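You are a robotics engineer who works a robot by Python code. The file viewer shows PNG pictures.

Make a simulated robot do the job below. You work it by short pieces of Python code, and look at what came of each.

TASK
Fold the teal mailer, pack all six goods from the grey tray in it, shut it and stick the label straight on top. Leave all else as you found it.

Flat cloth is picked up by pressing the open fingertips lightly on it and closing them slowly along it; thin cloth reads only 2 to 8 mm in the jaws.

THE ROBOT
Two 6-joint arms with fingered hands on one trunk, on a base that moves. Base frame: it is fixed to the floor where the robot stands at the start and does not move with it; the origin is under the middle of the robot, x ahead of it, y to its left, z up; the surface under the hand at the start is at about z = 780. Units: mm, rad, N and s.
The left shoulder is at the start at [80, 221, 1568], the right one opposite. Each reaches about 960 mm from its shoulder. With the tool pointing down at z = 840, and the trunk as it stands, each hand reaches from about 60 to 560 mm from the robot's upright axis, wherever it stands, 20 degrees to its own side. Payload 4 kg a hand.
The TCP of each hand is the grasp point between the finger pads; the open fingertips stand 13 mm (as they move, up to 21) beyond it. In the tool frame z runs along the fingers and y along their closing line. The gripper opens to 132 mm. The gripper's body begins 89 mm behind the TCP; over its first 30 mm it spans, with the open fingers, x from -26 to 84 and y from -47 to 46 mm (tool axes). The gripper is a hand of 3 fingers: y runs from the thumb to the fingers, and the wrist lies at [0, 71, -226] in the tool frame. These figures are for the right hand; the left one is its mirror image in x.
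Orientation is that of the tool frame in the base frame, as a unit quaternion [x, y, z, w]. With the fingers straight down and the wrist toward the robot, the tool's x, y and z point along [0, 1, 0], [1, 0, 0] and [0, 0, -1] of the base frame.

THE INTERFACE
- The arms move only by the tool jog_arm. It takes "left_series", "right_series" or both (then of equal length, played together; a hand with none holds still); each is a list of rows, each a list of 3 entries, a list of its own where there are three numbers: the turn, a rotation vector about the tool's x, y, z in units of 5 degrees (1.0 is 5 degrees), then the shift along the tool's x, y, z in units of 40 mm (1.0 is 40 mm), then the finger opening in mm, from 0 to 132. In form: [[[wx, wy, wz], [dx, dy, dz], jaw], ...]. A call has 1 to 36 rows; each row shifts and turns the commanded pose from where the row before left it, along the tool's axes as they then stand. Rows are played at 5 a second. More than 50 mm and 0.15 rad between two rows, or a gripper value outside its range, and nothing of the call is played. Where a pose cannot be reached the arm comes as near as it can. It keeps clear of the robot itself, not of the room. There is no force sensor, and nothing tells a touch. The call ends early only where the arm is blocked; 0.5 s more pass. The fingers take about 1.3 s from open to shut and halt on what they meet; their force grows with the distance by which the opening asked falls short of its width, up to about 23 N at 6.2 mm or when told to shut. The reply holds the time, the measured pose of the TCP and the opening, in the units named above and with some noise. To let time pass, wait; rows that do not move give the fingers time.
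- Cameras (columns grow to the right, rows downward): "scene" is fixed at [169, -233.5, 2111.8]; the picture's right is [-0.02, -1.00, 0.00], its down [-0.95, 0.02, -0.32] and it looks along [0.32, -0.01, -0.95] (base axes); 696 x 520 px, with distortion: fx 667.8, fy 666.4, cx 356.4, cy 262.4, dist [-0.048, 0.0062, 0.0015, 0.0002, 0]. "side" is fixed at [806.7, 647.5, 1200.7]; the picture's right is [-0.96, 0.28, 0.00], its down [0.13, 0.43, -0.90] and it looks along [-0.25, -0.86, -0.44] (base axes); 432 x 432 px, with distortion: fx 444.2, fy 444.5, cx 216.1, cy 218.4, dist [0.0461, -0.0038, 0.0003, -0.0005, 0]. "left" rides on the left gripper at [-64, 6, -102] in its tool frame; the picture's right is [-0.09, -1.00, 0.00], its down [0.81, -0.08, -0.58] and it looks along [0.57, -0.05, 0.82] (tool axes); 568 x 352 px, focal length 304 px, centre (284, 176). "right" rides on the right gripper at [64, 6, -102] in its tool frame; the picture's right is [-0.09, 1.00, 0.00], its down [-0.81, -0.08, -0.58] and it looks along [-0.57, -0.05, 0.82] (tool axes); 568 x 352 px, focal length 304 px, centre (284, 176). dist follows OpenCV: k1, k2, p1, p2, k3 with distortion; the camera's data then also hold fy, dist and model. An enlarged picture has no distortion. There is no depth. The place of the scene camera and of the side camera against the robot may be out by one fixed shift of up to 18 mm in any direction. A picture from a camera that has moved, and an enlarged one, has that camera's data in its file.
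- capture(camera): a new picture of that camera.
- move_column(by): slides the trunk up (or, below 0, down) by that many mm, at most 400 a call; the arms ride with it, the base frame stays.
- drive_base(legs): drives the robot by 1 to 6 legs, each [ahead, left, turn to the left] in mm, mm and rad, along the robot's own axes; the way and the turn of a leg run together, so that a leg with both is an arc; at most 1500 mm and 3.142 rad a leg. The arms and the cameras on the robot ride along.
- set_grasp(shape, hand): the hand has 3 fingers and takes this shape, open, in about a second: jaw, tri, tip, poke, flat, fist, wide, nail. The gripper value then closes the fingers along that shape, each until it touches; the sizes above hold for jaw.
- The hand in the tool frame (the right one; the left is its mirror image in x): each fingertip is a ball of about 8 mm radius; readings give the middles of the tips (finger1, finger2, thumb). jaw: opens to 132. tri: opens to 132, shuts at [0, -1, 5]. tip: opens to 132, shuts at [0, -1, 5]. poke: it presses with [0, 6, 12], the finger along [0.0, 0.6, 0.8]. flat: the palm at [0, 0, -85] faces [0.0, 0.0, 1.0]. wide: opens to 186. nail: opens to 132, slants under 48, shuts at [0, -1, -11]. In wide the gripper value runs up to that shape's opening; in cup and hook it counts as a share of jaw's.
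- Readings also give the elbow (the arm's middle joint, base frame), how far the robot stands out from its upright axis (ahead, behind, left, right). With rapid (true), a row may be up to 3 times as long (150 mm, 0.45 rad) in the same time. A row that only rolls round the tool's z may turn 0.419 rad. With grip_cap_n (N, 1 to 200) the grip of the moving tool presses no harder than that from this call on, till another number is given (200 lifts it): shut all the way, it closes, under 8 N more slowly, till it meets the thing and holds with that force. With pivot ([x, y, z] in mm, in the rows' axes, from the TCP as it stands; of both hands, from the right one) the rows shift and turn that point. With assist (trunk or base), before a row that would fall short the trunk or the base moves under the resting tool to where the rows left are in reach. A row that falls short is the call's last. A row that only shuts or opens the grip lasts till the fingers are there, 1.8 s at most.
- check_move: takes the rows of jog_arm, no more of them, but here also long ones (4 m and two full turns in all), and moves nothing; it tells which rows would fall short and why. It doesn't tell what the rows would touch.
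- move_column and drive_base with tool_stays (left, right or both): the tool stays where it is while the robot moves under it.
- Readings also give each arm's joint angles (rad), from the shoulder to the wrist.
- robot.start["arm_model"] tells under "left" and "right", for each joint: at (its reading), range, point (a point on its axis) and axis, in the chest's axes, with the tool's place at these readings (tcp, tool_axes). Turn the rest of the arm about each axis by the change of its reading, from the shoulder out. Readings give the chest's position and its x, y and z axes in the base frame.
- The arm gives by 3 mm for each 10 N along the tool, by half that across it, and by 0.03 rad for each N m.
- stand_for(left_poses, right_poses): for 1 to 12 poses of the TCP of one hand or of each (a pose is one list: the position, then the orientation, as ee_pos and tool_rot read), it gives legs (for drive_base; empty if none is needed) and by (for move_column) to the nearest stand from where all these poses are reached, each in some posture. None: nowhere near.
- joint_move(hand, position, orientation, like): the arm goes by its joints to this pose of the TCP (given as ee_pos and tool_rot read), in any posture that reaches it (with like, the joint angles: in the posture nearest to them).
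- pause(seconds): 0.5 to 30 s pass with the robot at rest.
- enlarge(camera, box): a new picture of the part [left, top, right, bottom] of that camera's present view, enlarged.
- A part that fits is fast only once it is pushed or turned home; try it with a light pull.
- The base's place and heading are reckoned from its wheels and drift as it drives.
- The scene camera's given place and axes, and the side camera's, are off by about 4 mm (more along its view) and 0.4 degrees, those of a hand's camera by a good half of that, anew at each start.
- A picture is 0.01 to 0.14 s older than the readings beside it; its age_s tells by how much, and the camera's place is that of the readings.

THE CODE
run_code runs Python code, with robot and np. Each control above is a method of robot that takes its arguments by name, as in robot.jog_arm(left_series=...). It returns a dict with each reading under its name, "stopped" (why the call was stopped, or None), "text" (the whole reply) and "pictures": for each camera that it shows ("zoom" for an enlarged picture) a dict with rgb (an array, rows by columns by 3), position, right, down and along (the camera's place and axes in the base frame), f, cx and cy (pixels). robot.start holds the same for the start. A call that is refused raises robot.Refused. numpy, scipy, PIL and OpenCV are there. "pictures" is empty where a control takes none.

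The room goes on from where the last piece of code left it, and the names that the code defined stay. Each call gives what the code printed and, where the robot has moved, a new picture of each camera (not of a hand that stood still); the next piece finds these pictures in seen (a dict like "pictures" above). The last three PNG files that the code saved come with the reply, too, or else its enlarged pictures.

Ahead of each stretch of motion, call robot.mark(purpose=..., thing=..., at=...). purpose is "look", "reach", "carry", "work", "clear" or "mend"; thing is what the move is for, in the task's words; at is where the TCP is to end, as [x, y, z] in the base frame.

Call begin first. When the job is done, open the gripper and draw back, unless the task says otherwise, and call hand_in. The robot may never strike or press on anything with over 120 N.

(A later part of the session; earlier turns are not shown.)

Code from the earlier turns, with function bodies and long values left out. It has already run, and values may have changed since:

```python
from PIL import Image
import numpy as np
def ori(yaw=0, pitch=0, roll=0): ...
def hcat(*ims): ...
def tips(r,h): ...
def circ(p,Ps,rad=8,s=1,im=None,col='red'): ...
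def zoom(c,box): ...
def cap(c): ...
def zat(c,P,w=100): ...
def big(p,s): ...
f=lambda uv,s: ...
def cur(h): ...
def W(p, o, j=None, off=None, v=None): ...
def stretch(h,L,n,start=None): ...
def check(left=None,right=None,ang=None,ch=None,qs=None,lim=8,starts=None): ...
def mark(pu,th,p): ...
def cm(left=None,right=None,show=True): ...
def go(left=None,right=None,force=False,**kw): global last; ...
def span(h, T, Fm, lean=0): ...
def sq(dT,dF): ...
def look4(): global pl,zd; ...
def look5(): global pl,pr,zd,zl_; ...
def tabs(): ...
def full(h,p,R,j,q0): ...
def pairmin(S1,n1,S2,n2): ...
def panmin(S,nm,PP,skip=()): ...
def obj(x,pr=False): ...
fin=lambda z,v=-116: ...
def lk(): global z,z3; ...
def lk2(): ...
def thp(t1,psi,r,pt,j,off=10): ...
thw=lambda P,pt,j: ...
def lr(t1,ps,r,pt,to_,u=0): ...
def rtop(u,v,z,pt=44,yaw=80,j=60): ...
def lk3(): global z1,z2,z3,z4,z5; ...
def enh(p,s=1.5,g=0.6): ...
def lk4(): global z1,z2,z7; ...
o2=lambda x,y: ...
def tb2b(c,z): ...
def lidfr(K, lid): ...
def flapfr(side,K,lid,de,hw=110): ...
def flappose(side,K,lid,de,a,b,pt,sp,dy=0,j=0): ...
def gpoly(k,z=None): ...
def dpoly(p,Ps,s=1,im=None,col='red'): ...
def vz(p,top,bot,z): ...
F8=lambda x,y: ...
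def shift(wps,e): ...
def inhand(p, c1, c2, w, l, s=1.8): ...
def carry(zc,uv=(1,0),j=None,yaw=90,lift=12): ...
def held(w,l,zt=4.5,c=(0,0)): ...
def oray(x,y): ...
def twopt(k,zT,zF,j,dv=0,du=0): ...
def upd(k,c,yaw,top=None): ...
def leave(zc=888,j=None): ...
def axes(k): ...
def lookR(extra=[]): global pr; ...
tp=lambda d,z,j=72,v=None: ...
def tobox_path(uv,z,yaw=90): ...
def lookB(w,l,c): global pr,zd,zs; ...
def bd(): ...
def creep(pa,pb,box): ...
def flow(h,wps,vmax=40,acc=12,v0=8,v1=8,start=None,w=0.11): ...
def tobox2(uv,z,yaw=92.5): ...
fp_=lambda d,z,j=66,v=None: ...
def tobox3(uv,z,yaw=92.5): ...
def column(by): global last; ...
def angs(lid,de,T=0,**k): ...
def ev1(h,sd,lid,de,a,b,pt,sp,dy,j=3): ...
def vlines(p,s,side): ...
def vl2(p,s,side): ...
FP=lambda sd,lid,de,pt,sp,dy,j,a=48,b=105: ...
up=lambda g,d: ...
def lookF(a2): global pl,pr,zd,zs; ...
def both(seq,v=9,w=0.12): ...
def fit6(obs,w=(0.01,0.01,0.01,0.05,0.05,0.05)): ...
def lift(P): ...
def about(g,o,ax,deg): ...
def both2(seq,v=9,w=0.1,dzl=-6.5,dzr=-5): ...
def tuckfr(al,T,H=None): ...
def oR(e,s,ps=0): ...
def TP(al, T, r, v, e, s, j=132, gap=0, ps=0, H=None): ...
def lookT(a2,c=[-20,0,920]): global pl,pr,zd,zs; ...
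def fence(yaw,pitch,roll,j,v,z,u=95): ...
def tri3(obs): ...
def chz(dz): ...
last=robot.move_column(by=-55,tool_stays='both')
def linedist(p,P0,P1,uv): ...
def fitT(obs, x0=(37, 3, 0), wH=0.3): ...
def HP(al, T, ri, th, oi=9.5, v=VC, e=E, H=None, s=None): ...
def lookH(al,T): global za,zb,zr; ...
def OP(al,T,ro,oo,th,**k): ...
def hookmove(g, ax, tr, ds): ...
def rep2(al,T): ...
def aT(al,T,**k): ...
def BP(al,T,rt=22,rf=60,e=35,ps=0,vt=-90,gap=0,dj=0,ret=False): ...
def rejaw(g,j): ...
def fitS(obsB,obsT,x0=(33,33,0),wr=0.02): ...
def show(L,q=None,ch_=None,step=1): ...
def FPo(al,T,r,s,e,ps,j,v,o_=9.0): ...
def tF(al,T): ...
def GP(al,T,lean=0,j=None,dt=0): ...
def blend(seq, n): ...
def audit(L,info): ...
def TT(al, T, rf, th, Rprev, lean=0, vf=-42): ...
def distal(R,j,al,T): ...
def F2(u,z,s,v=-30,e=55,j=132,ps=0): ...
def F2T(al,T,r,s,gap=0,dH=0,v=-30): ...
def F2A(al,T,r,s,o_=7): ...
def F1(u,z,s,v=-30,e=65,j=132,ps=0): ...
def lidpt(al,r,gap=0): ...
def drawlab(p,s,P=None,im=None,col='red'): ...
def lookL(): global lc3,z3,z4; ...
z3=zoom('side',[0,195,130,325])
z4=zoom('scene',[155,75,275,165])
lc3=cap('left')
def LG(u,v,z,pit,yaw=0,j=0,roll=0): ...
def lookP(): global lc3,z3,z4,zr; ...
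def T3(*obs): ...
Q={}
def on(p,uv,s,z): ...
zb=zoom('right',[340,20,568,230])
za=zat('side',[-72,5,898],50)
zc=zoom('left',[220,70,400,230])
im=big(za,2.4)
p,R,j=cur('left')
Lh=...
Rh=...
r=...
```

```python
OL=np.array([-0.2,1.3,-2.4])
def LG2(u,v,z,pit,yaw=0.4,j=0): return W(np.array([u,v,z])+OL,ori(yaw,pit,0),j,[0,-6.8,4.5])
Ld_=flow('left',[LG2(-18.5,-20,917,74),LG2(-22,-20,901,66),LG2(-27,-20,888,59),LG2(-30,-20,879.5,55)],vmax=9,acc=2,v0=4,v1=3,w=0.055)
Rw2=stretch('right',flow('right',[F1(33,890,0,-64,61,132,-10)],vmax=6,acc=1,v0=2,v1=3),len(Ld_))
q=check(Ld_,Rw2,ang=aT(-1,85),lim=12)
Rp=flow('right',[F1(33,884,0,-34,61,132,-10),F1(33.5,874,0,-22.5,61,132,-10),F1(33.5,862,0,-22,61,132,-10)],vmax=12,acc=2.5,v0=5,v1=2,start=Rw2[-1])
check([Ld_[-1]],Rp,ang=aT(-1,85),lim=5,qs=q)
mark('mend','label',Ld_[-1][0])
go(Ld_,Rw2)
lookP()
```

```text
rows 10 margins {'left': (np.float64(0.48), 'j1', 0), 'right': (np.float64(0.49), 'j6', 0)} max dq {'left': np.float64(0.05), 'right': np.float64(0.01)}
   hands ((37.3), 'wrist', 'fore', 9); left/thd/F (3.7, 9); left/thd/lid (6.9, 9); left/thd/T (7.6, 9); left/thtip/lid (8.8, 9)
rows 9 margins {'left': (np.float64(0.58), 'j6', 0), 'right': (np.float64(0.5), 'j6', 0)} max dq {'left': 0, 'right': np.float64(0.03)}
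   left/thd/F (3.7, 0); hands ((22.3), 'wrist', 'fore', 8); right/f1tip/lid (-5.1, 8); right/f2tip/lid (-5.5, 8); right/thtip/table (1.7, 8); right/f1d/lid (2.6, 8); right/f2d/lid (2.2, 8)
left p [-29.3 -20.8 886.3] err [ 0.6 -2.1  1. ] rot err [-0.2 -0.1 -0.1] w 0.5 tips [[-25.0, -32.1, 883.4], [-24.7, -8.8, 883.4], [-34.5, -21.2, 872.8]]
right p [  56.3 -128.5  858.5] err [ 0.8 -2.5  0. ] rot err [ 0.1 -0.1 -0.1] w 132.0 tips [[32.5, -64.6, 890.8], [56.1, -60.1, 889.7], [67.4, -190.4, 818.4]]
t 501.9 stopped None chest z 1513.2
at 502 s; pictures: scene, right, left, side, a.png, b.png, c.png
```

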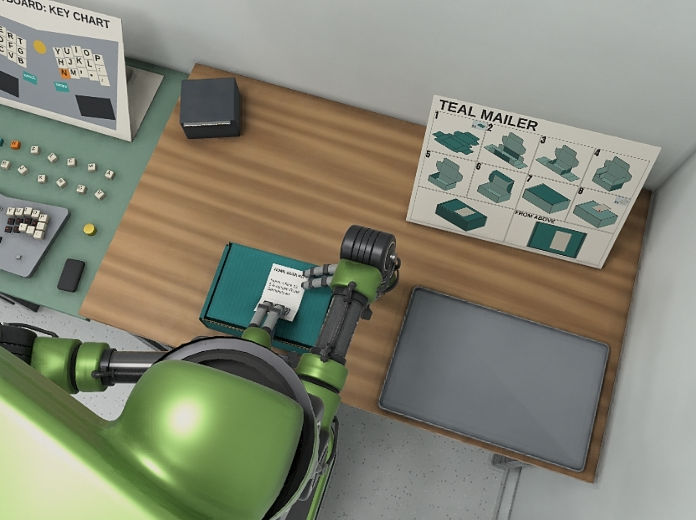

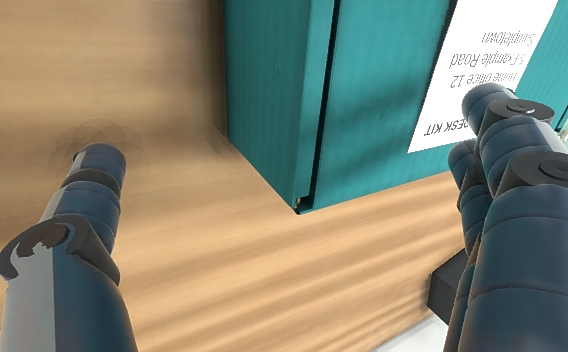

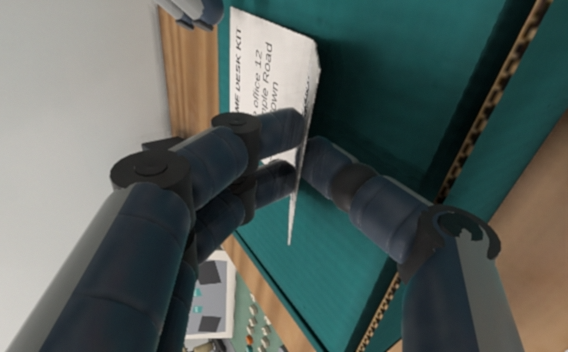

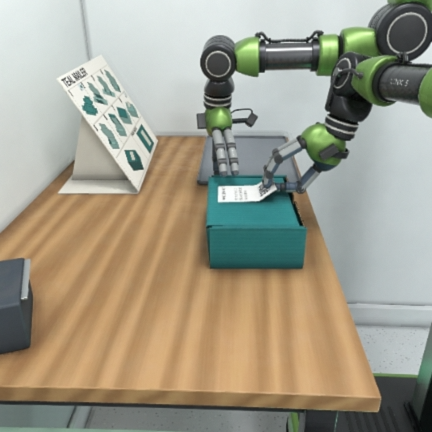

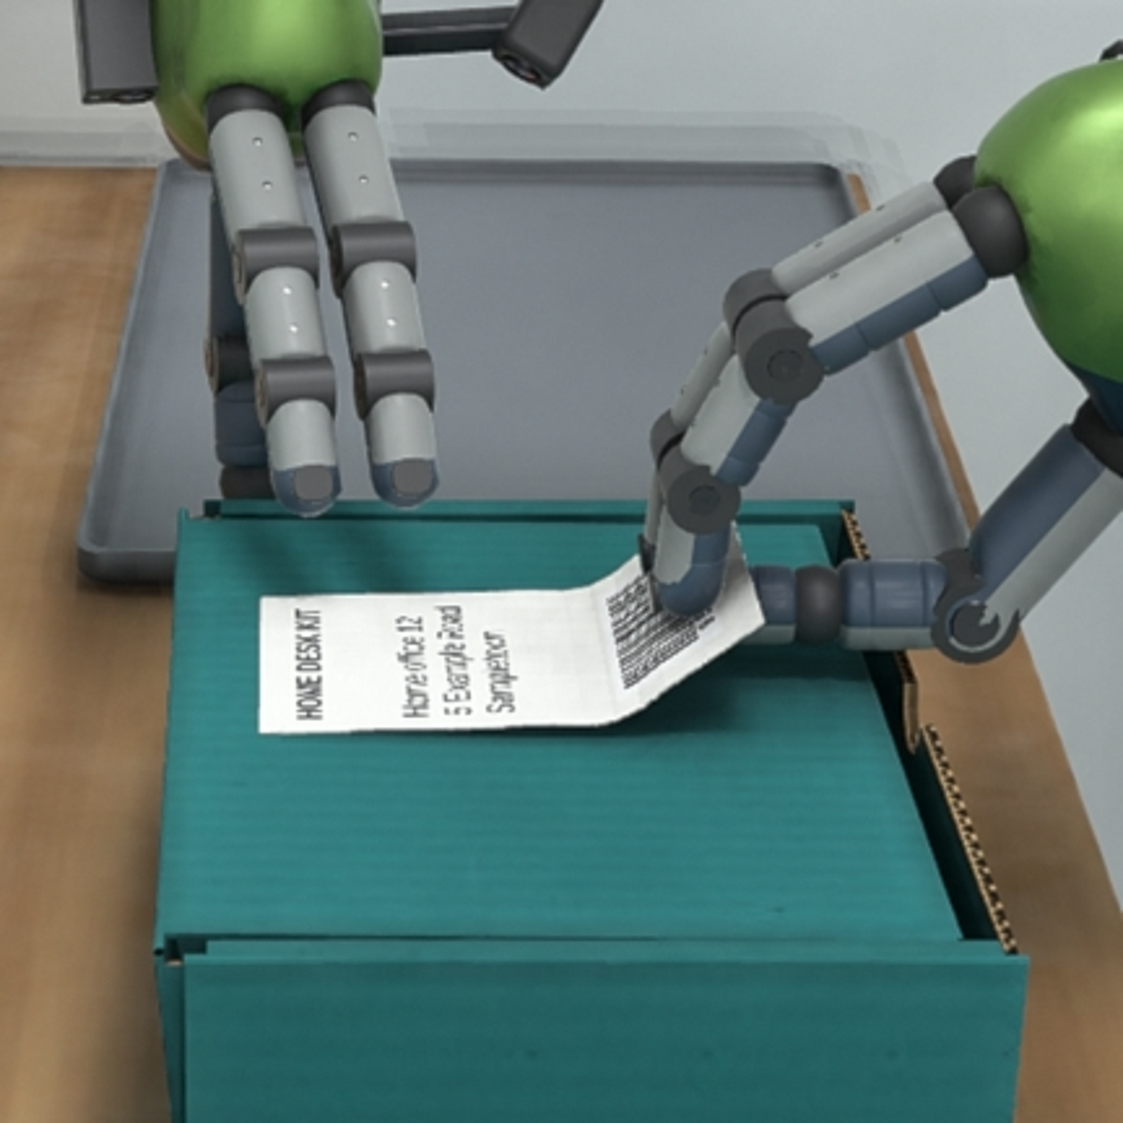

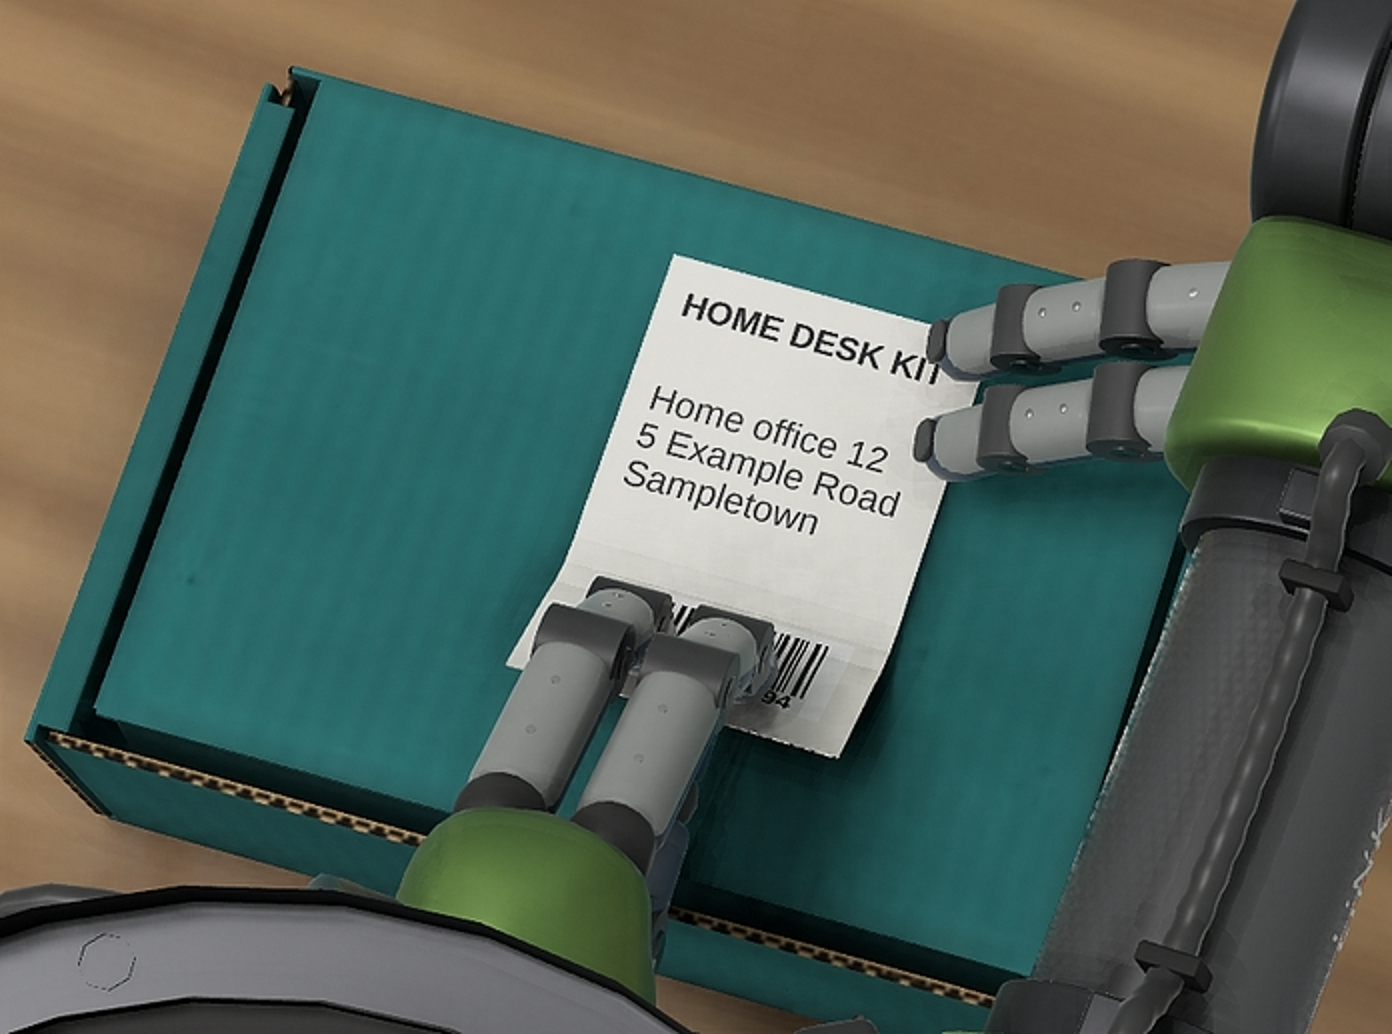

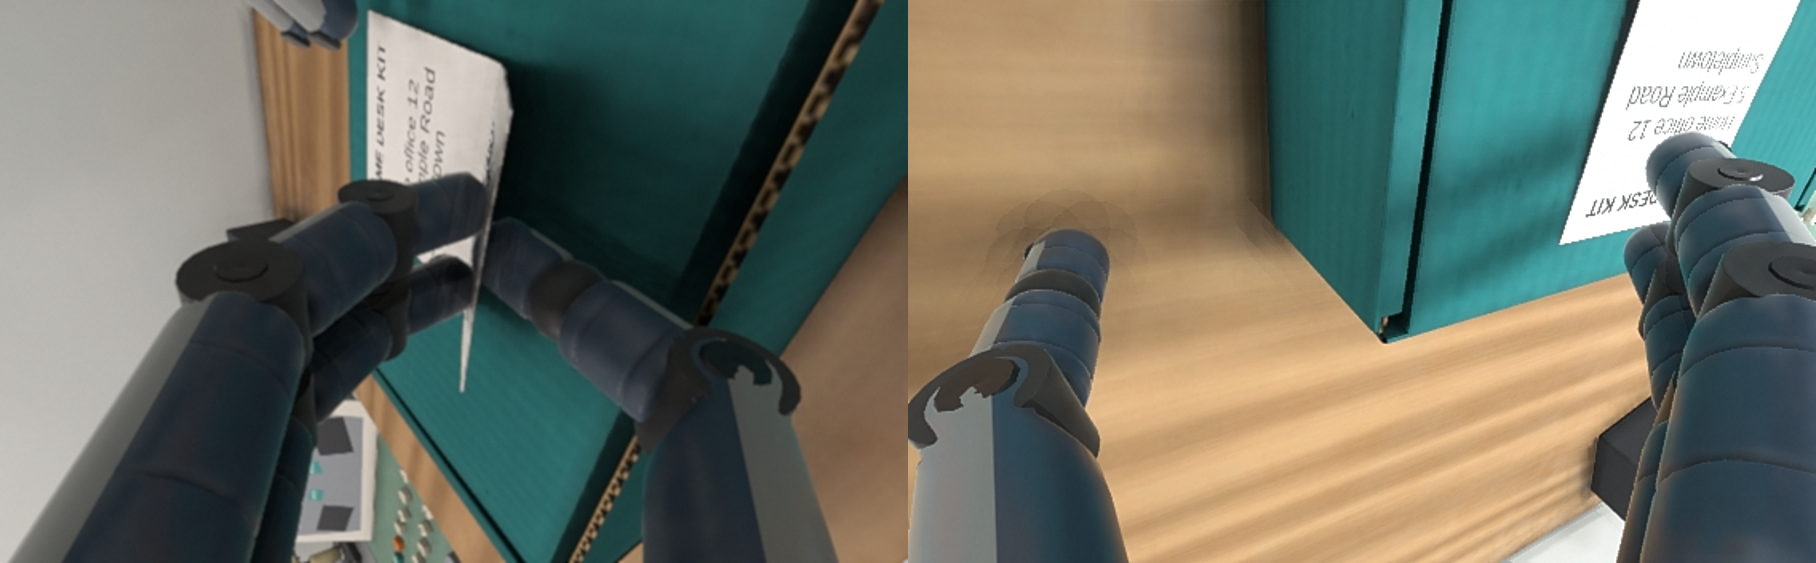

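```python
for k,(a,b) in {'FL':((673,253),(260,733)),'NL':((505,665),(766,623))}.items():
    Q[k],r=T3((z4,f(a,2)),(z3,f(b,2.6)));print(k,Q[k].round(1),r.round(1))
print('far edge pt',on(z4,(928,323),2,860.5).round(1),'NR',on(z4,(838,758),2,Q['NL'][2]).round(1))
yw=np.degrees(np.arctan2(*(Q['FL']-Q['NL'])[[1,0]]));print('yaw',yw)
Rp=flow('right',[F1(22,883,0,-36,62,132,-10),F1(16.5,874,0,-23,62.5,132,-10),F1(16.5,861.5,0,-22.5,62.5,132,-10)],vmax=12,acc=2.5,v0=5,v1=2)
Rp+= [Rp[-1]]*3
check(None,Rp,ang=aT(-1,85),lim=6)
if abs(yw+0.4)<1.2 and cm(None,Rp):
    mark('work','label',Rp[-1][0])
    go(None,Rp,grip_cap_n=200)
    print(last['right_fingertips'],last['left_fingertips'])
    lookP()
```

```text
FL [ 67.   17.4 860.8] [ 0.1 -0.3  0.3  0.1]
NL [-40.4  18.2 886.4] [ 0.2 -0.5  0.5  0.1]
far edge pt [ 65.9 -43.5 860.5] NR [-41.8 -57.9 886.4]
yaw -0.4472431184813629
rows 12 margins {'left': (np.float64(0.58), 'j6', 0), 'right': (np.float64(0.5), 'j6', 1)} max dq {'left': np.float64(0.01), 'right': np.float64(0.04)}
   hands ((21.5), 'wrist', 'fore', 11); right/f2tip/lid (-5.7, 11); right/f1tip/lid (-5.3, 11); right/f1d/lid (2.6, 11); right/f2d/lid (2.2, 11); right/thtip/table (4.6, 8)
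check_move: every row is in reach
left p [-29.3 -20.7 886.4] err [ 0.7 -2.   1.1] rot err [-0.2 -0.1 -0.1] w 0.5 tips [[-24.9, -32.0, 883.5], [-24.6, -8.7, 883.5], [-34.4, -21.1, 872.9]]
right p [ 40.3 -86.  834.5] err [ 1.2 -0.6  2.7] rot err [ 0.9 -0.1  0.1] w 131.1 tips [[16.0, -20.1, 866.5], [40.0, -17.1, 867.2], [51.9, -148.2, 795.1]]
t 504.9 stopped None chest z 1513.3
[[12.3, 76.0, 4.7], [-11.9, 75.2, 3.6], [-0.3, -74.4, 4.5]] [[-11.3, 0.1, 5.2], [12.0, 0.4, 5.5], [-0.3, -14.0, 3.5]]
at 505 s; pictures: scene, right, side, a.png, b.png, c.png
```

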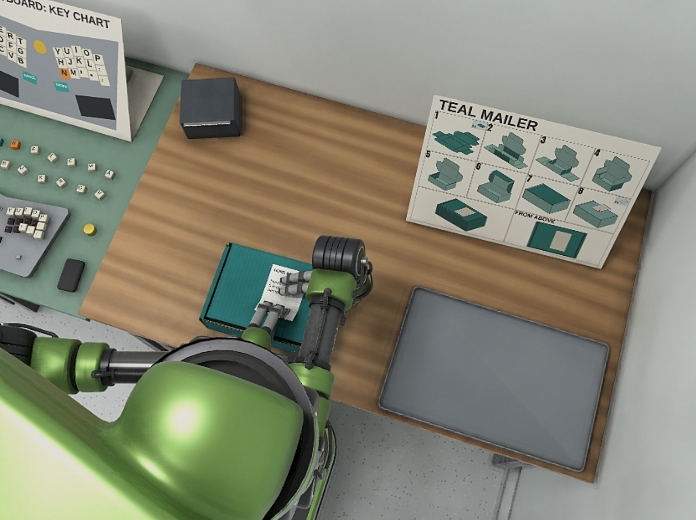

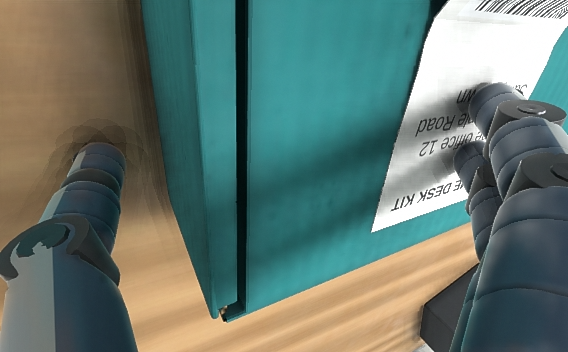

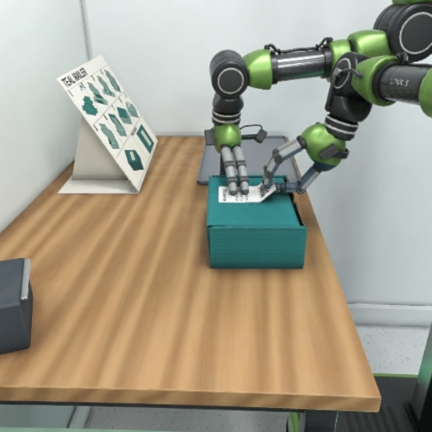

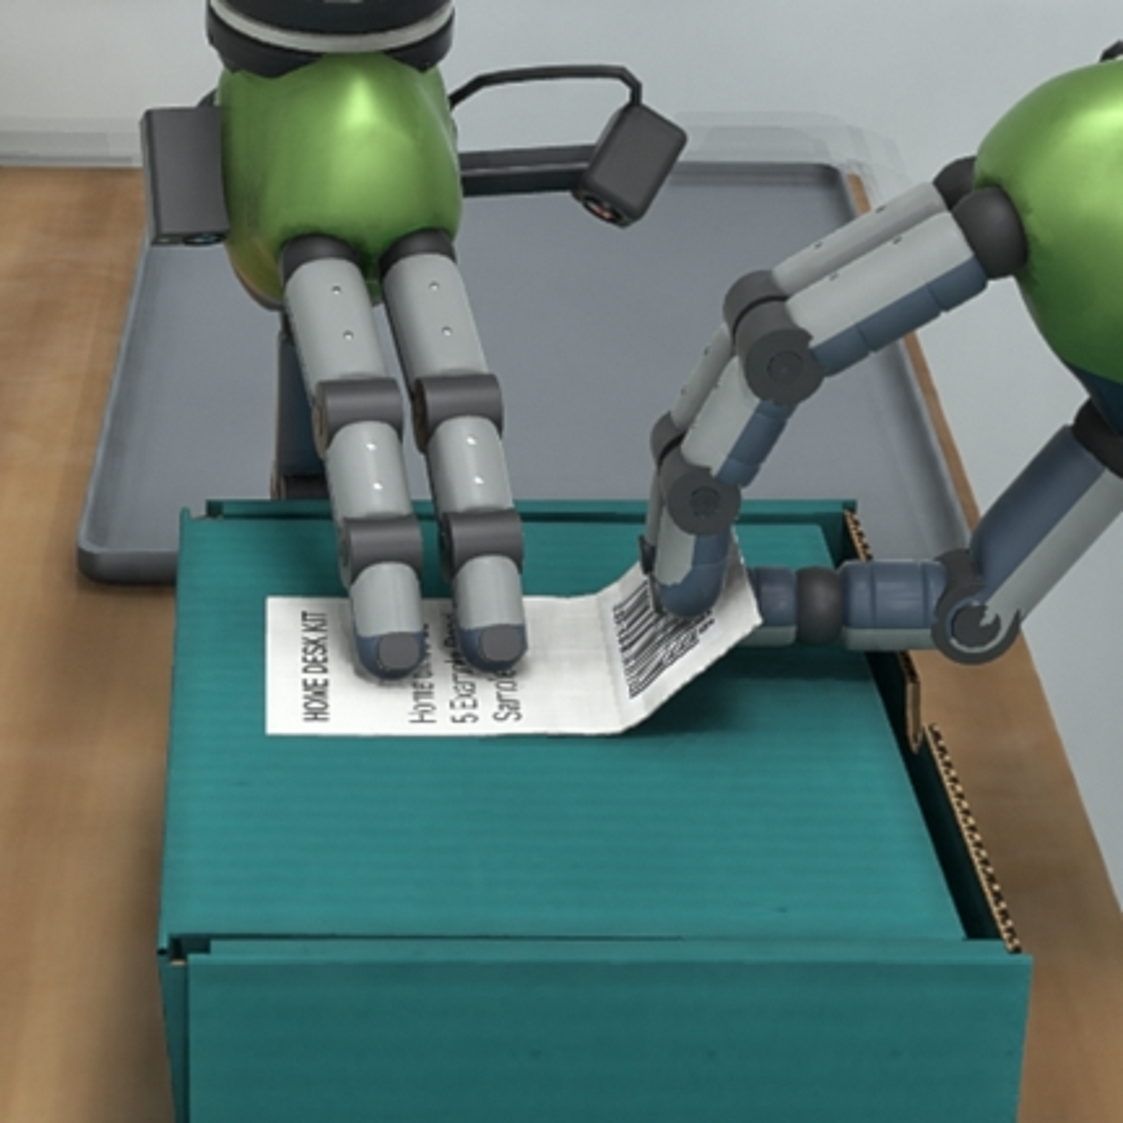

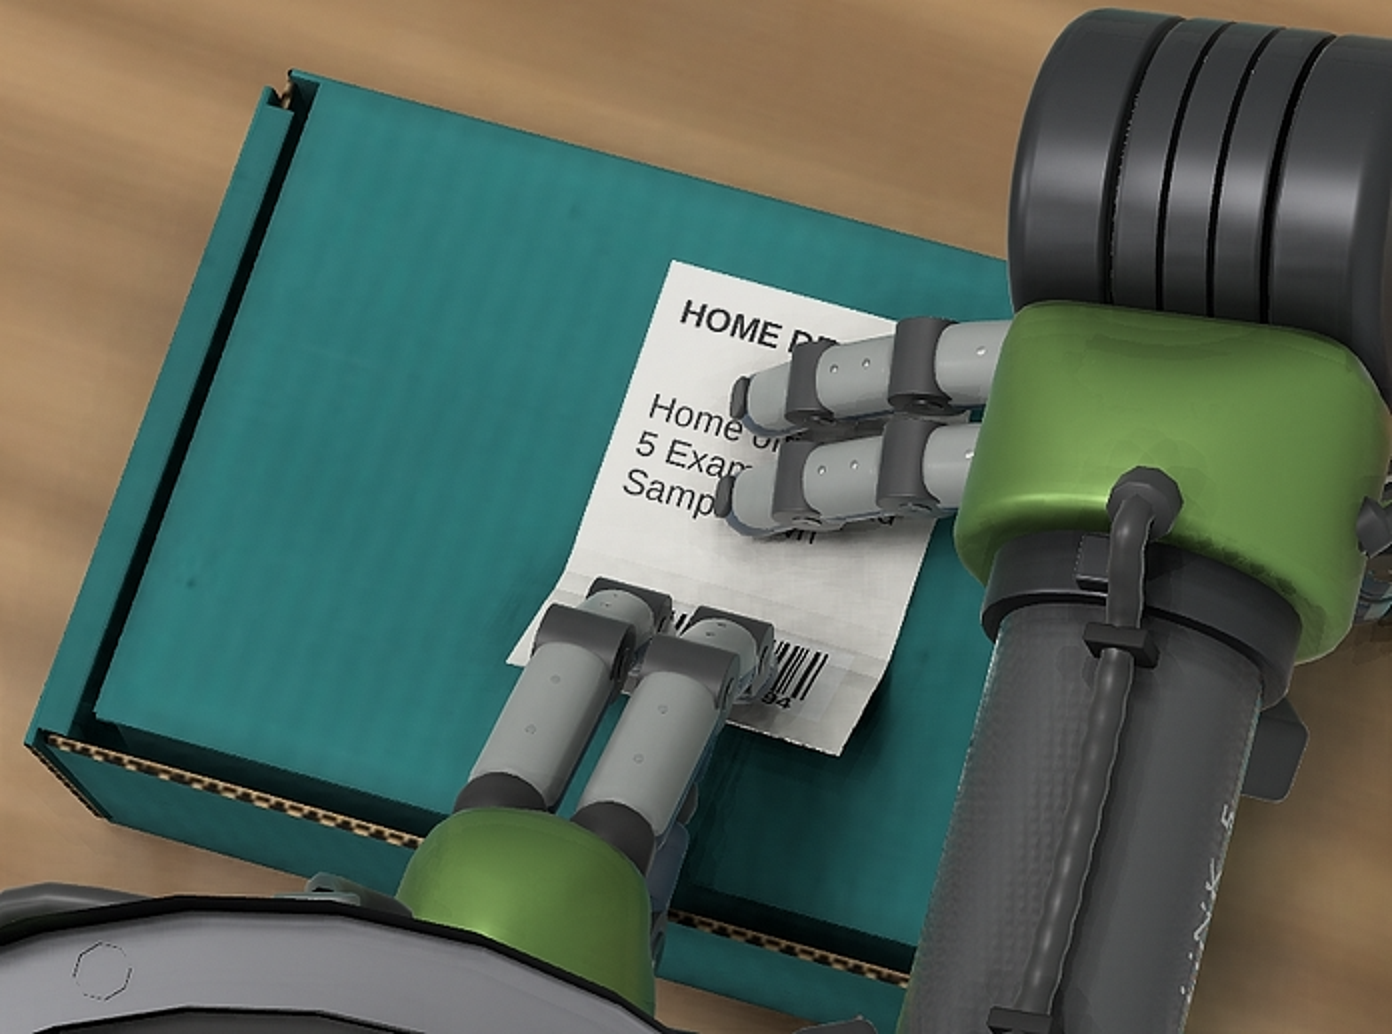

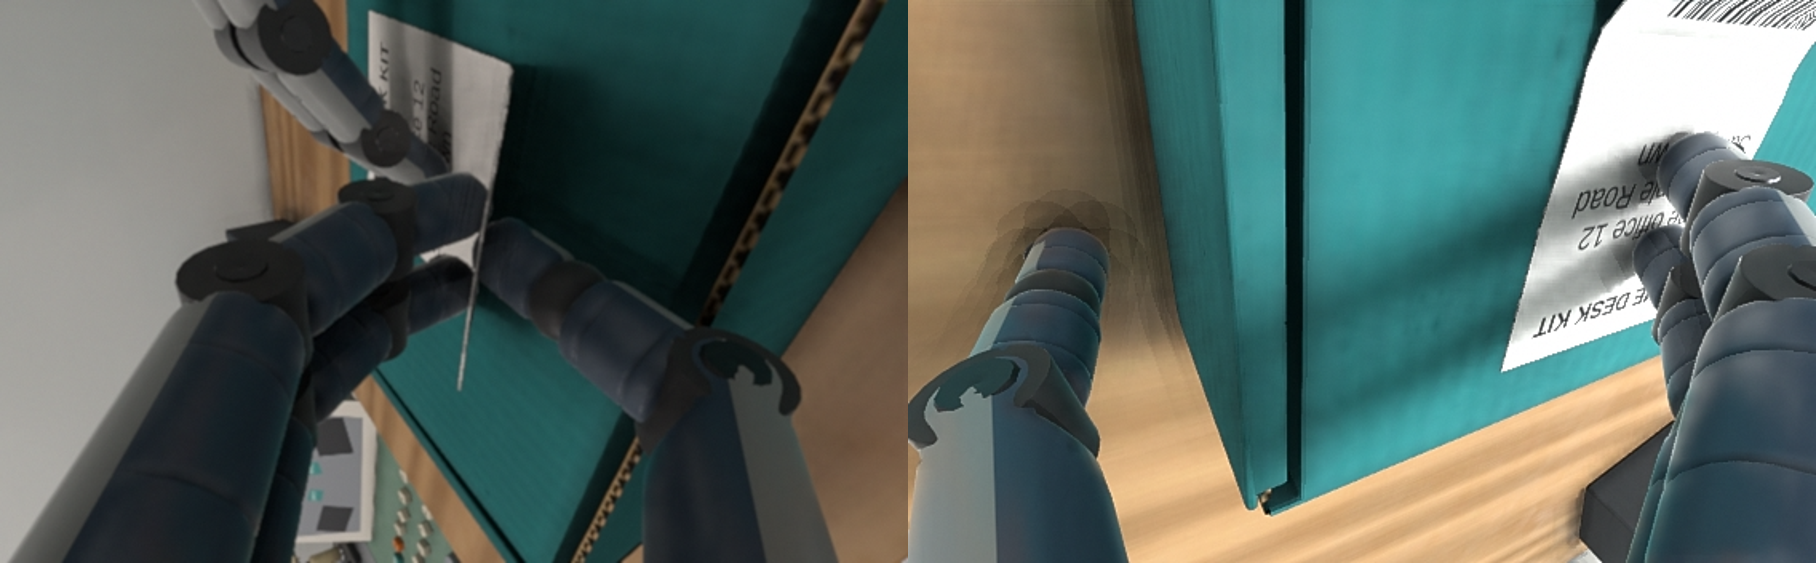

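```python
p,R,j=cur('left')
mark('clear','label',p)
t0=last['t']
go([(p,R,18.)],None,grip_cap_n=10)
print(last['left_fingertips'],last['t']-t0)
def lookN():
    global za,zb,lc3,zr
    za=zat('side',[-8,-20,870],100);zb=zat('scene',[5,-20,865],100);lc3=cap('left');zr=cap('right')
    big(za,2.8).save('a.png');big(zb,1.8).save('b.png');hcat(big(lc3,1.6),big(zr,1.6)).save('c.png')
lookN();za0,zb0=za,zb
```

```text
left p [-30.2 -19.2 887.8] err [-0.2 -0.5  2.5] rot err [-0.3 -0.  -0.1] w 24.5 tips [[-16.5, -30.9, 899.3], [-16.4, -8.1, 898.8], [-41.7, -19.2, 864.6]]
right p [ 38.5 -85.5 835.3] err [-0.6 -0.2  3.5] rot err [ 0.9 -0.1  0.1] w 131.8 tips [[13.9, -21.6, 866.3], [38.1, -16.8, 865.8], [50.1, -147.8, 795.9]]
t 510.3 stopped None chest z 1513.3
[[-11.8, 17.2, 4.6], [11.0, 17.0, 5.0], [0.2, -25.6, 3.9]] 5.400000000000034
at 511 s; pictures: scene, left, side, a.png, b.png, c.png
```

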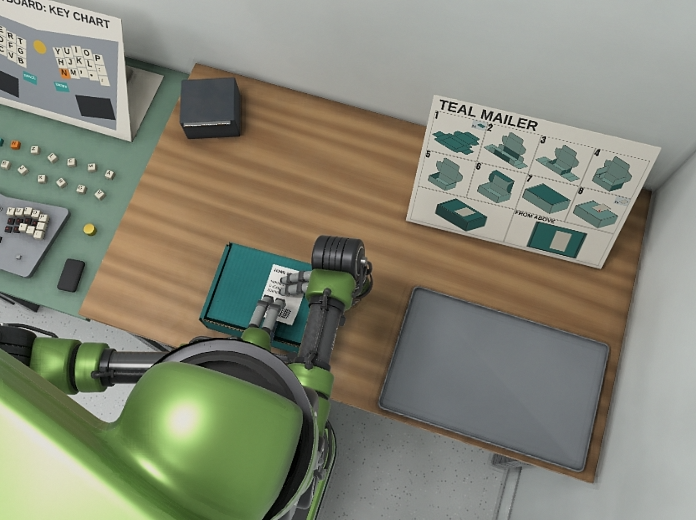

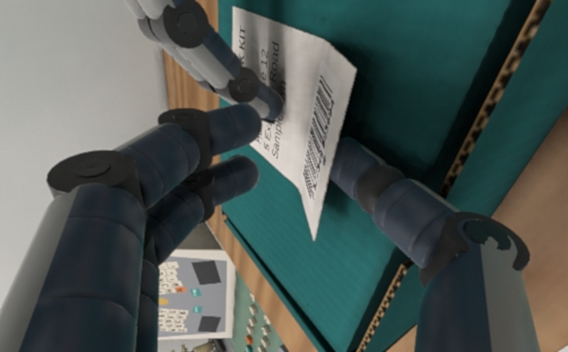

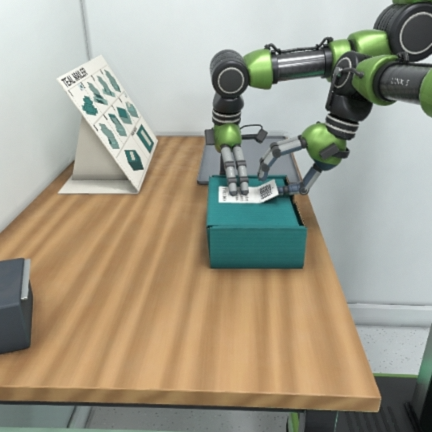

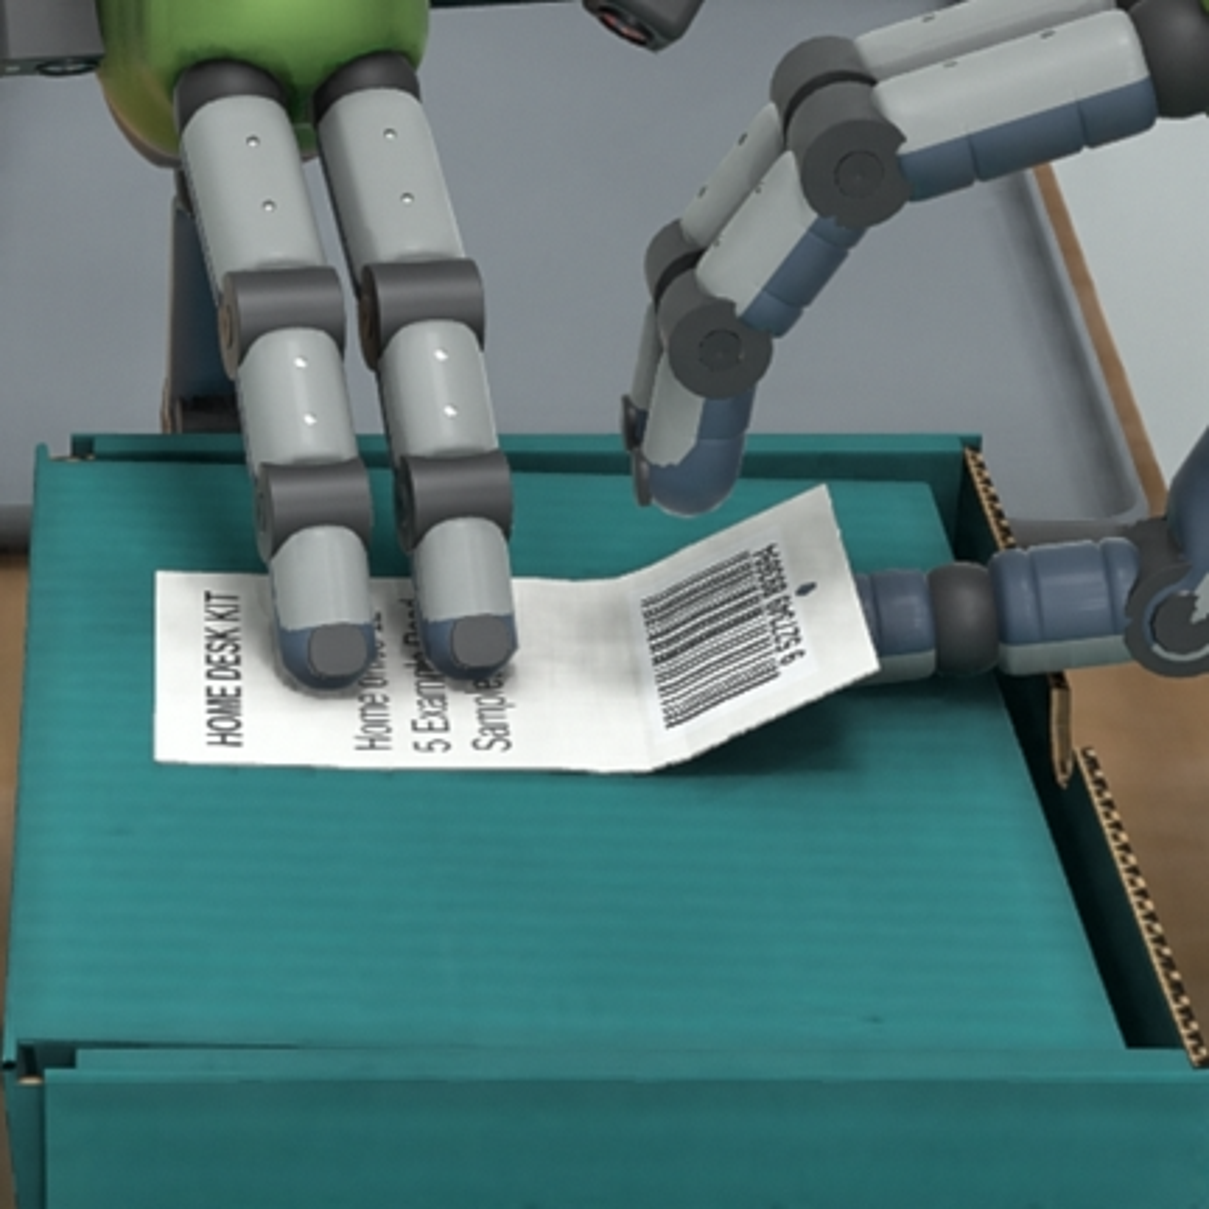

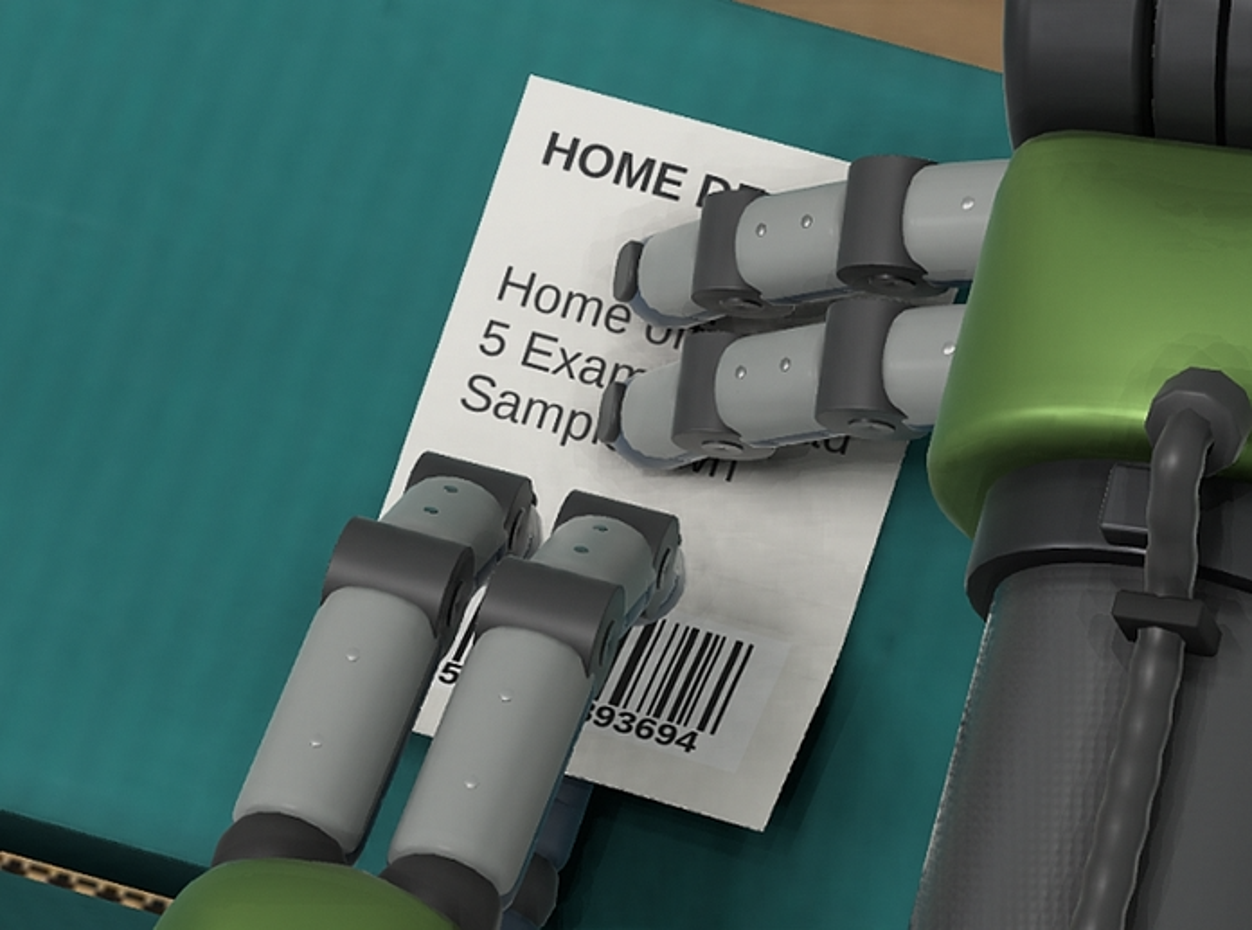

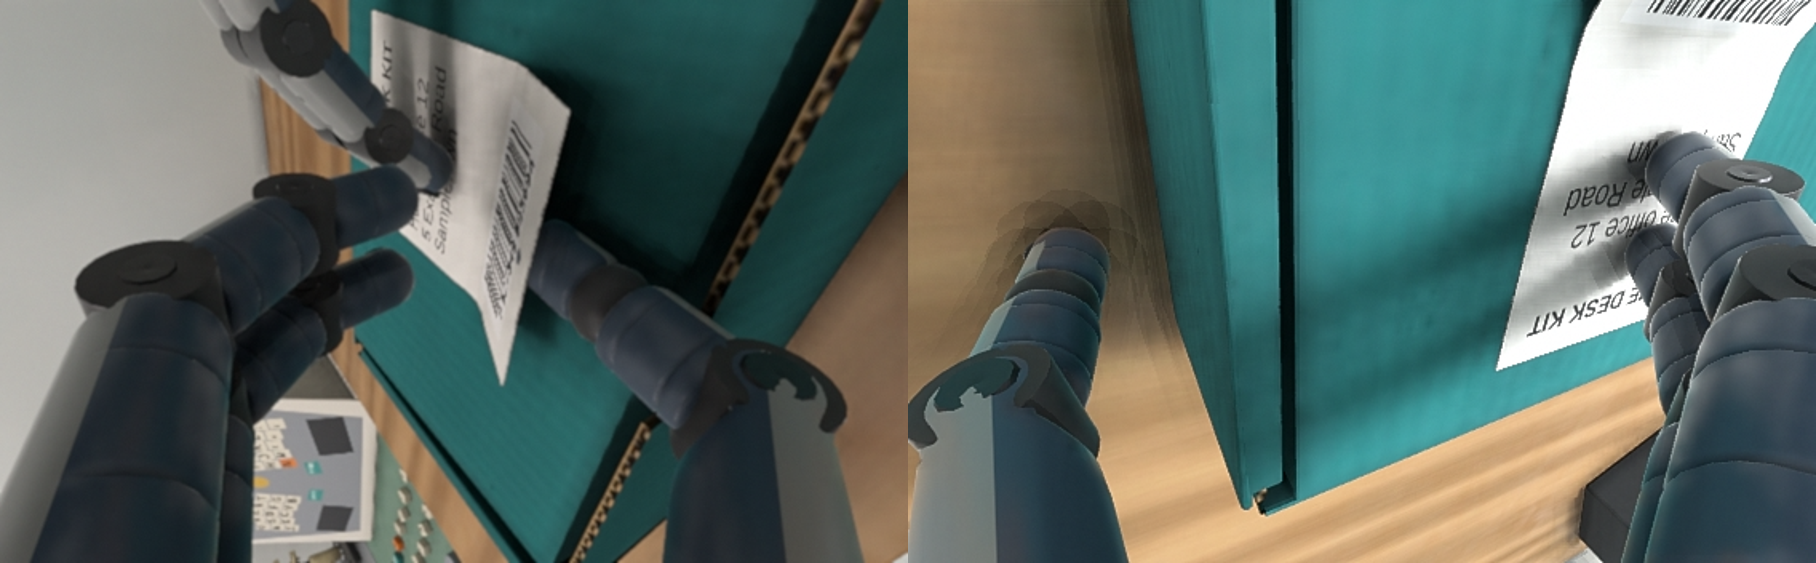

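```python
p,R,j=cur('left')
Lr=[(p+d,R,18.) for d in([-0.5,0,1.5],[-2,0,3],[-4.5,0,4],[-7,0,4.3])]
mark('clear','label',Lr[-1][0])
go(Lr,None)
print(last['left_fingertips'])
lookN()
Image.blend(big(za,2.8),big(za0,2.8),.4).save('c.png')
```

```text
left p [-35.6 -19.2 890.2] err [ 1.4 -0.5  0.6] rot err [-0.2 -0.1 -0.2] w 25.8 tips [[-22.0, -30.9, 901.7], [-21.9, -8.1, 901.3], [-47.4, -19.3, 865.0]]
right p [ 38.4 -85.5 835.2] err [-0.7 -0.1  3.4] rot err [ 1.  -0.1  0.2] w 131.9 tips [[13.7, -21.6, 866.2], [37.9, -16.7, 865.7], [50.1, -147.7, 795.8]]
t 512.6 stopped None chest z 1513.3
[[-11.8, 17.2, 4.6], [11.0, 17.0, 5.0], [0.0, -27.4, 4.8]]
at 513 s; pictures: scene, left, side, a.png, b.png, c.png
```

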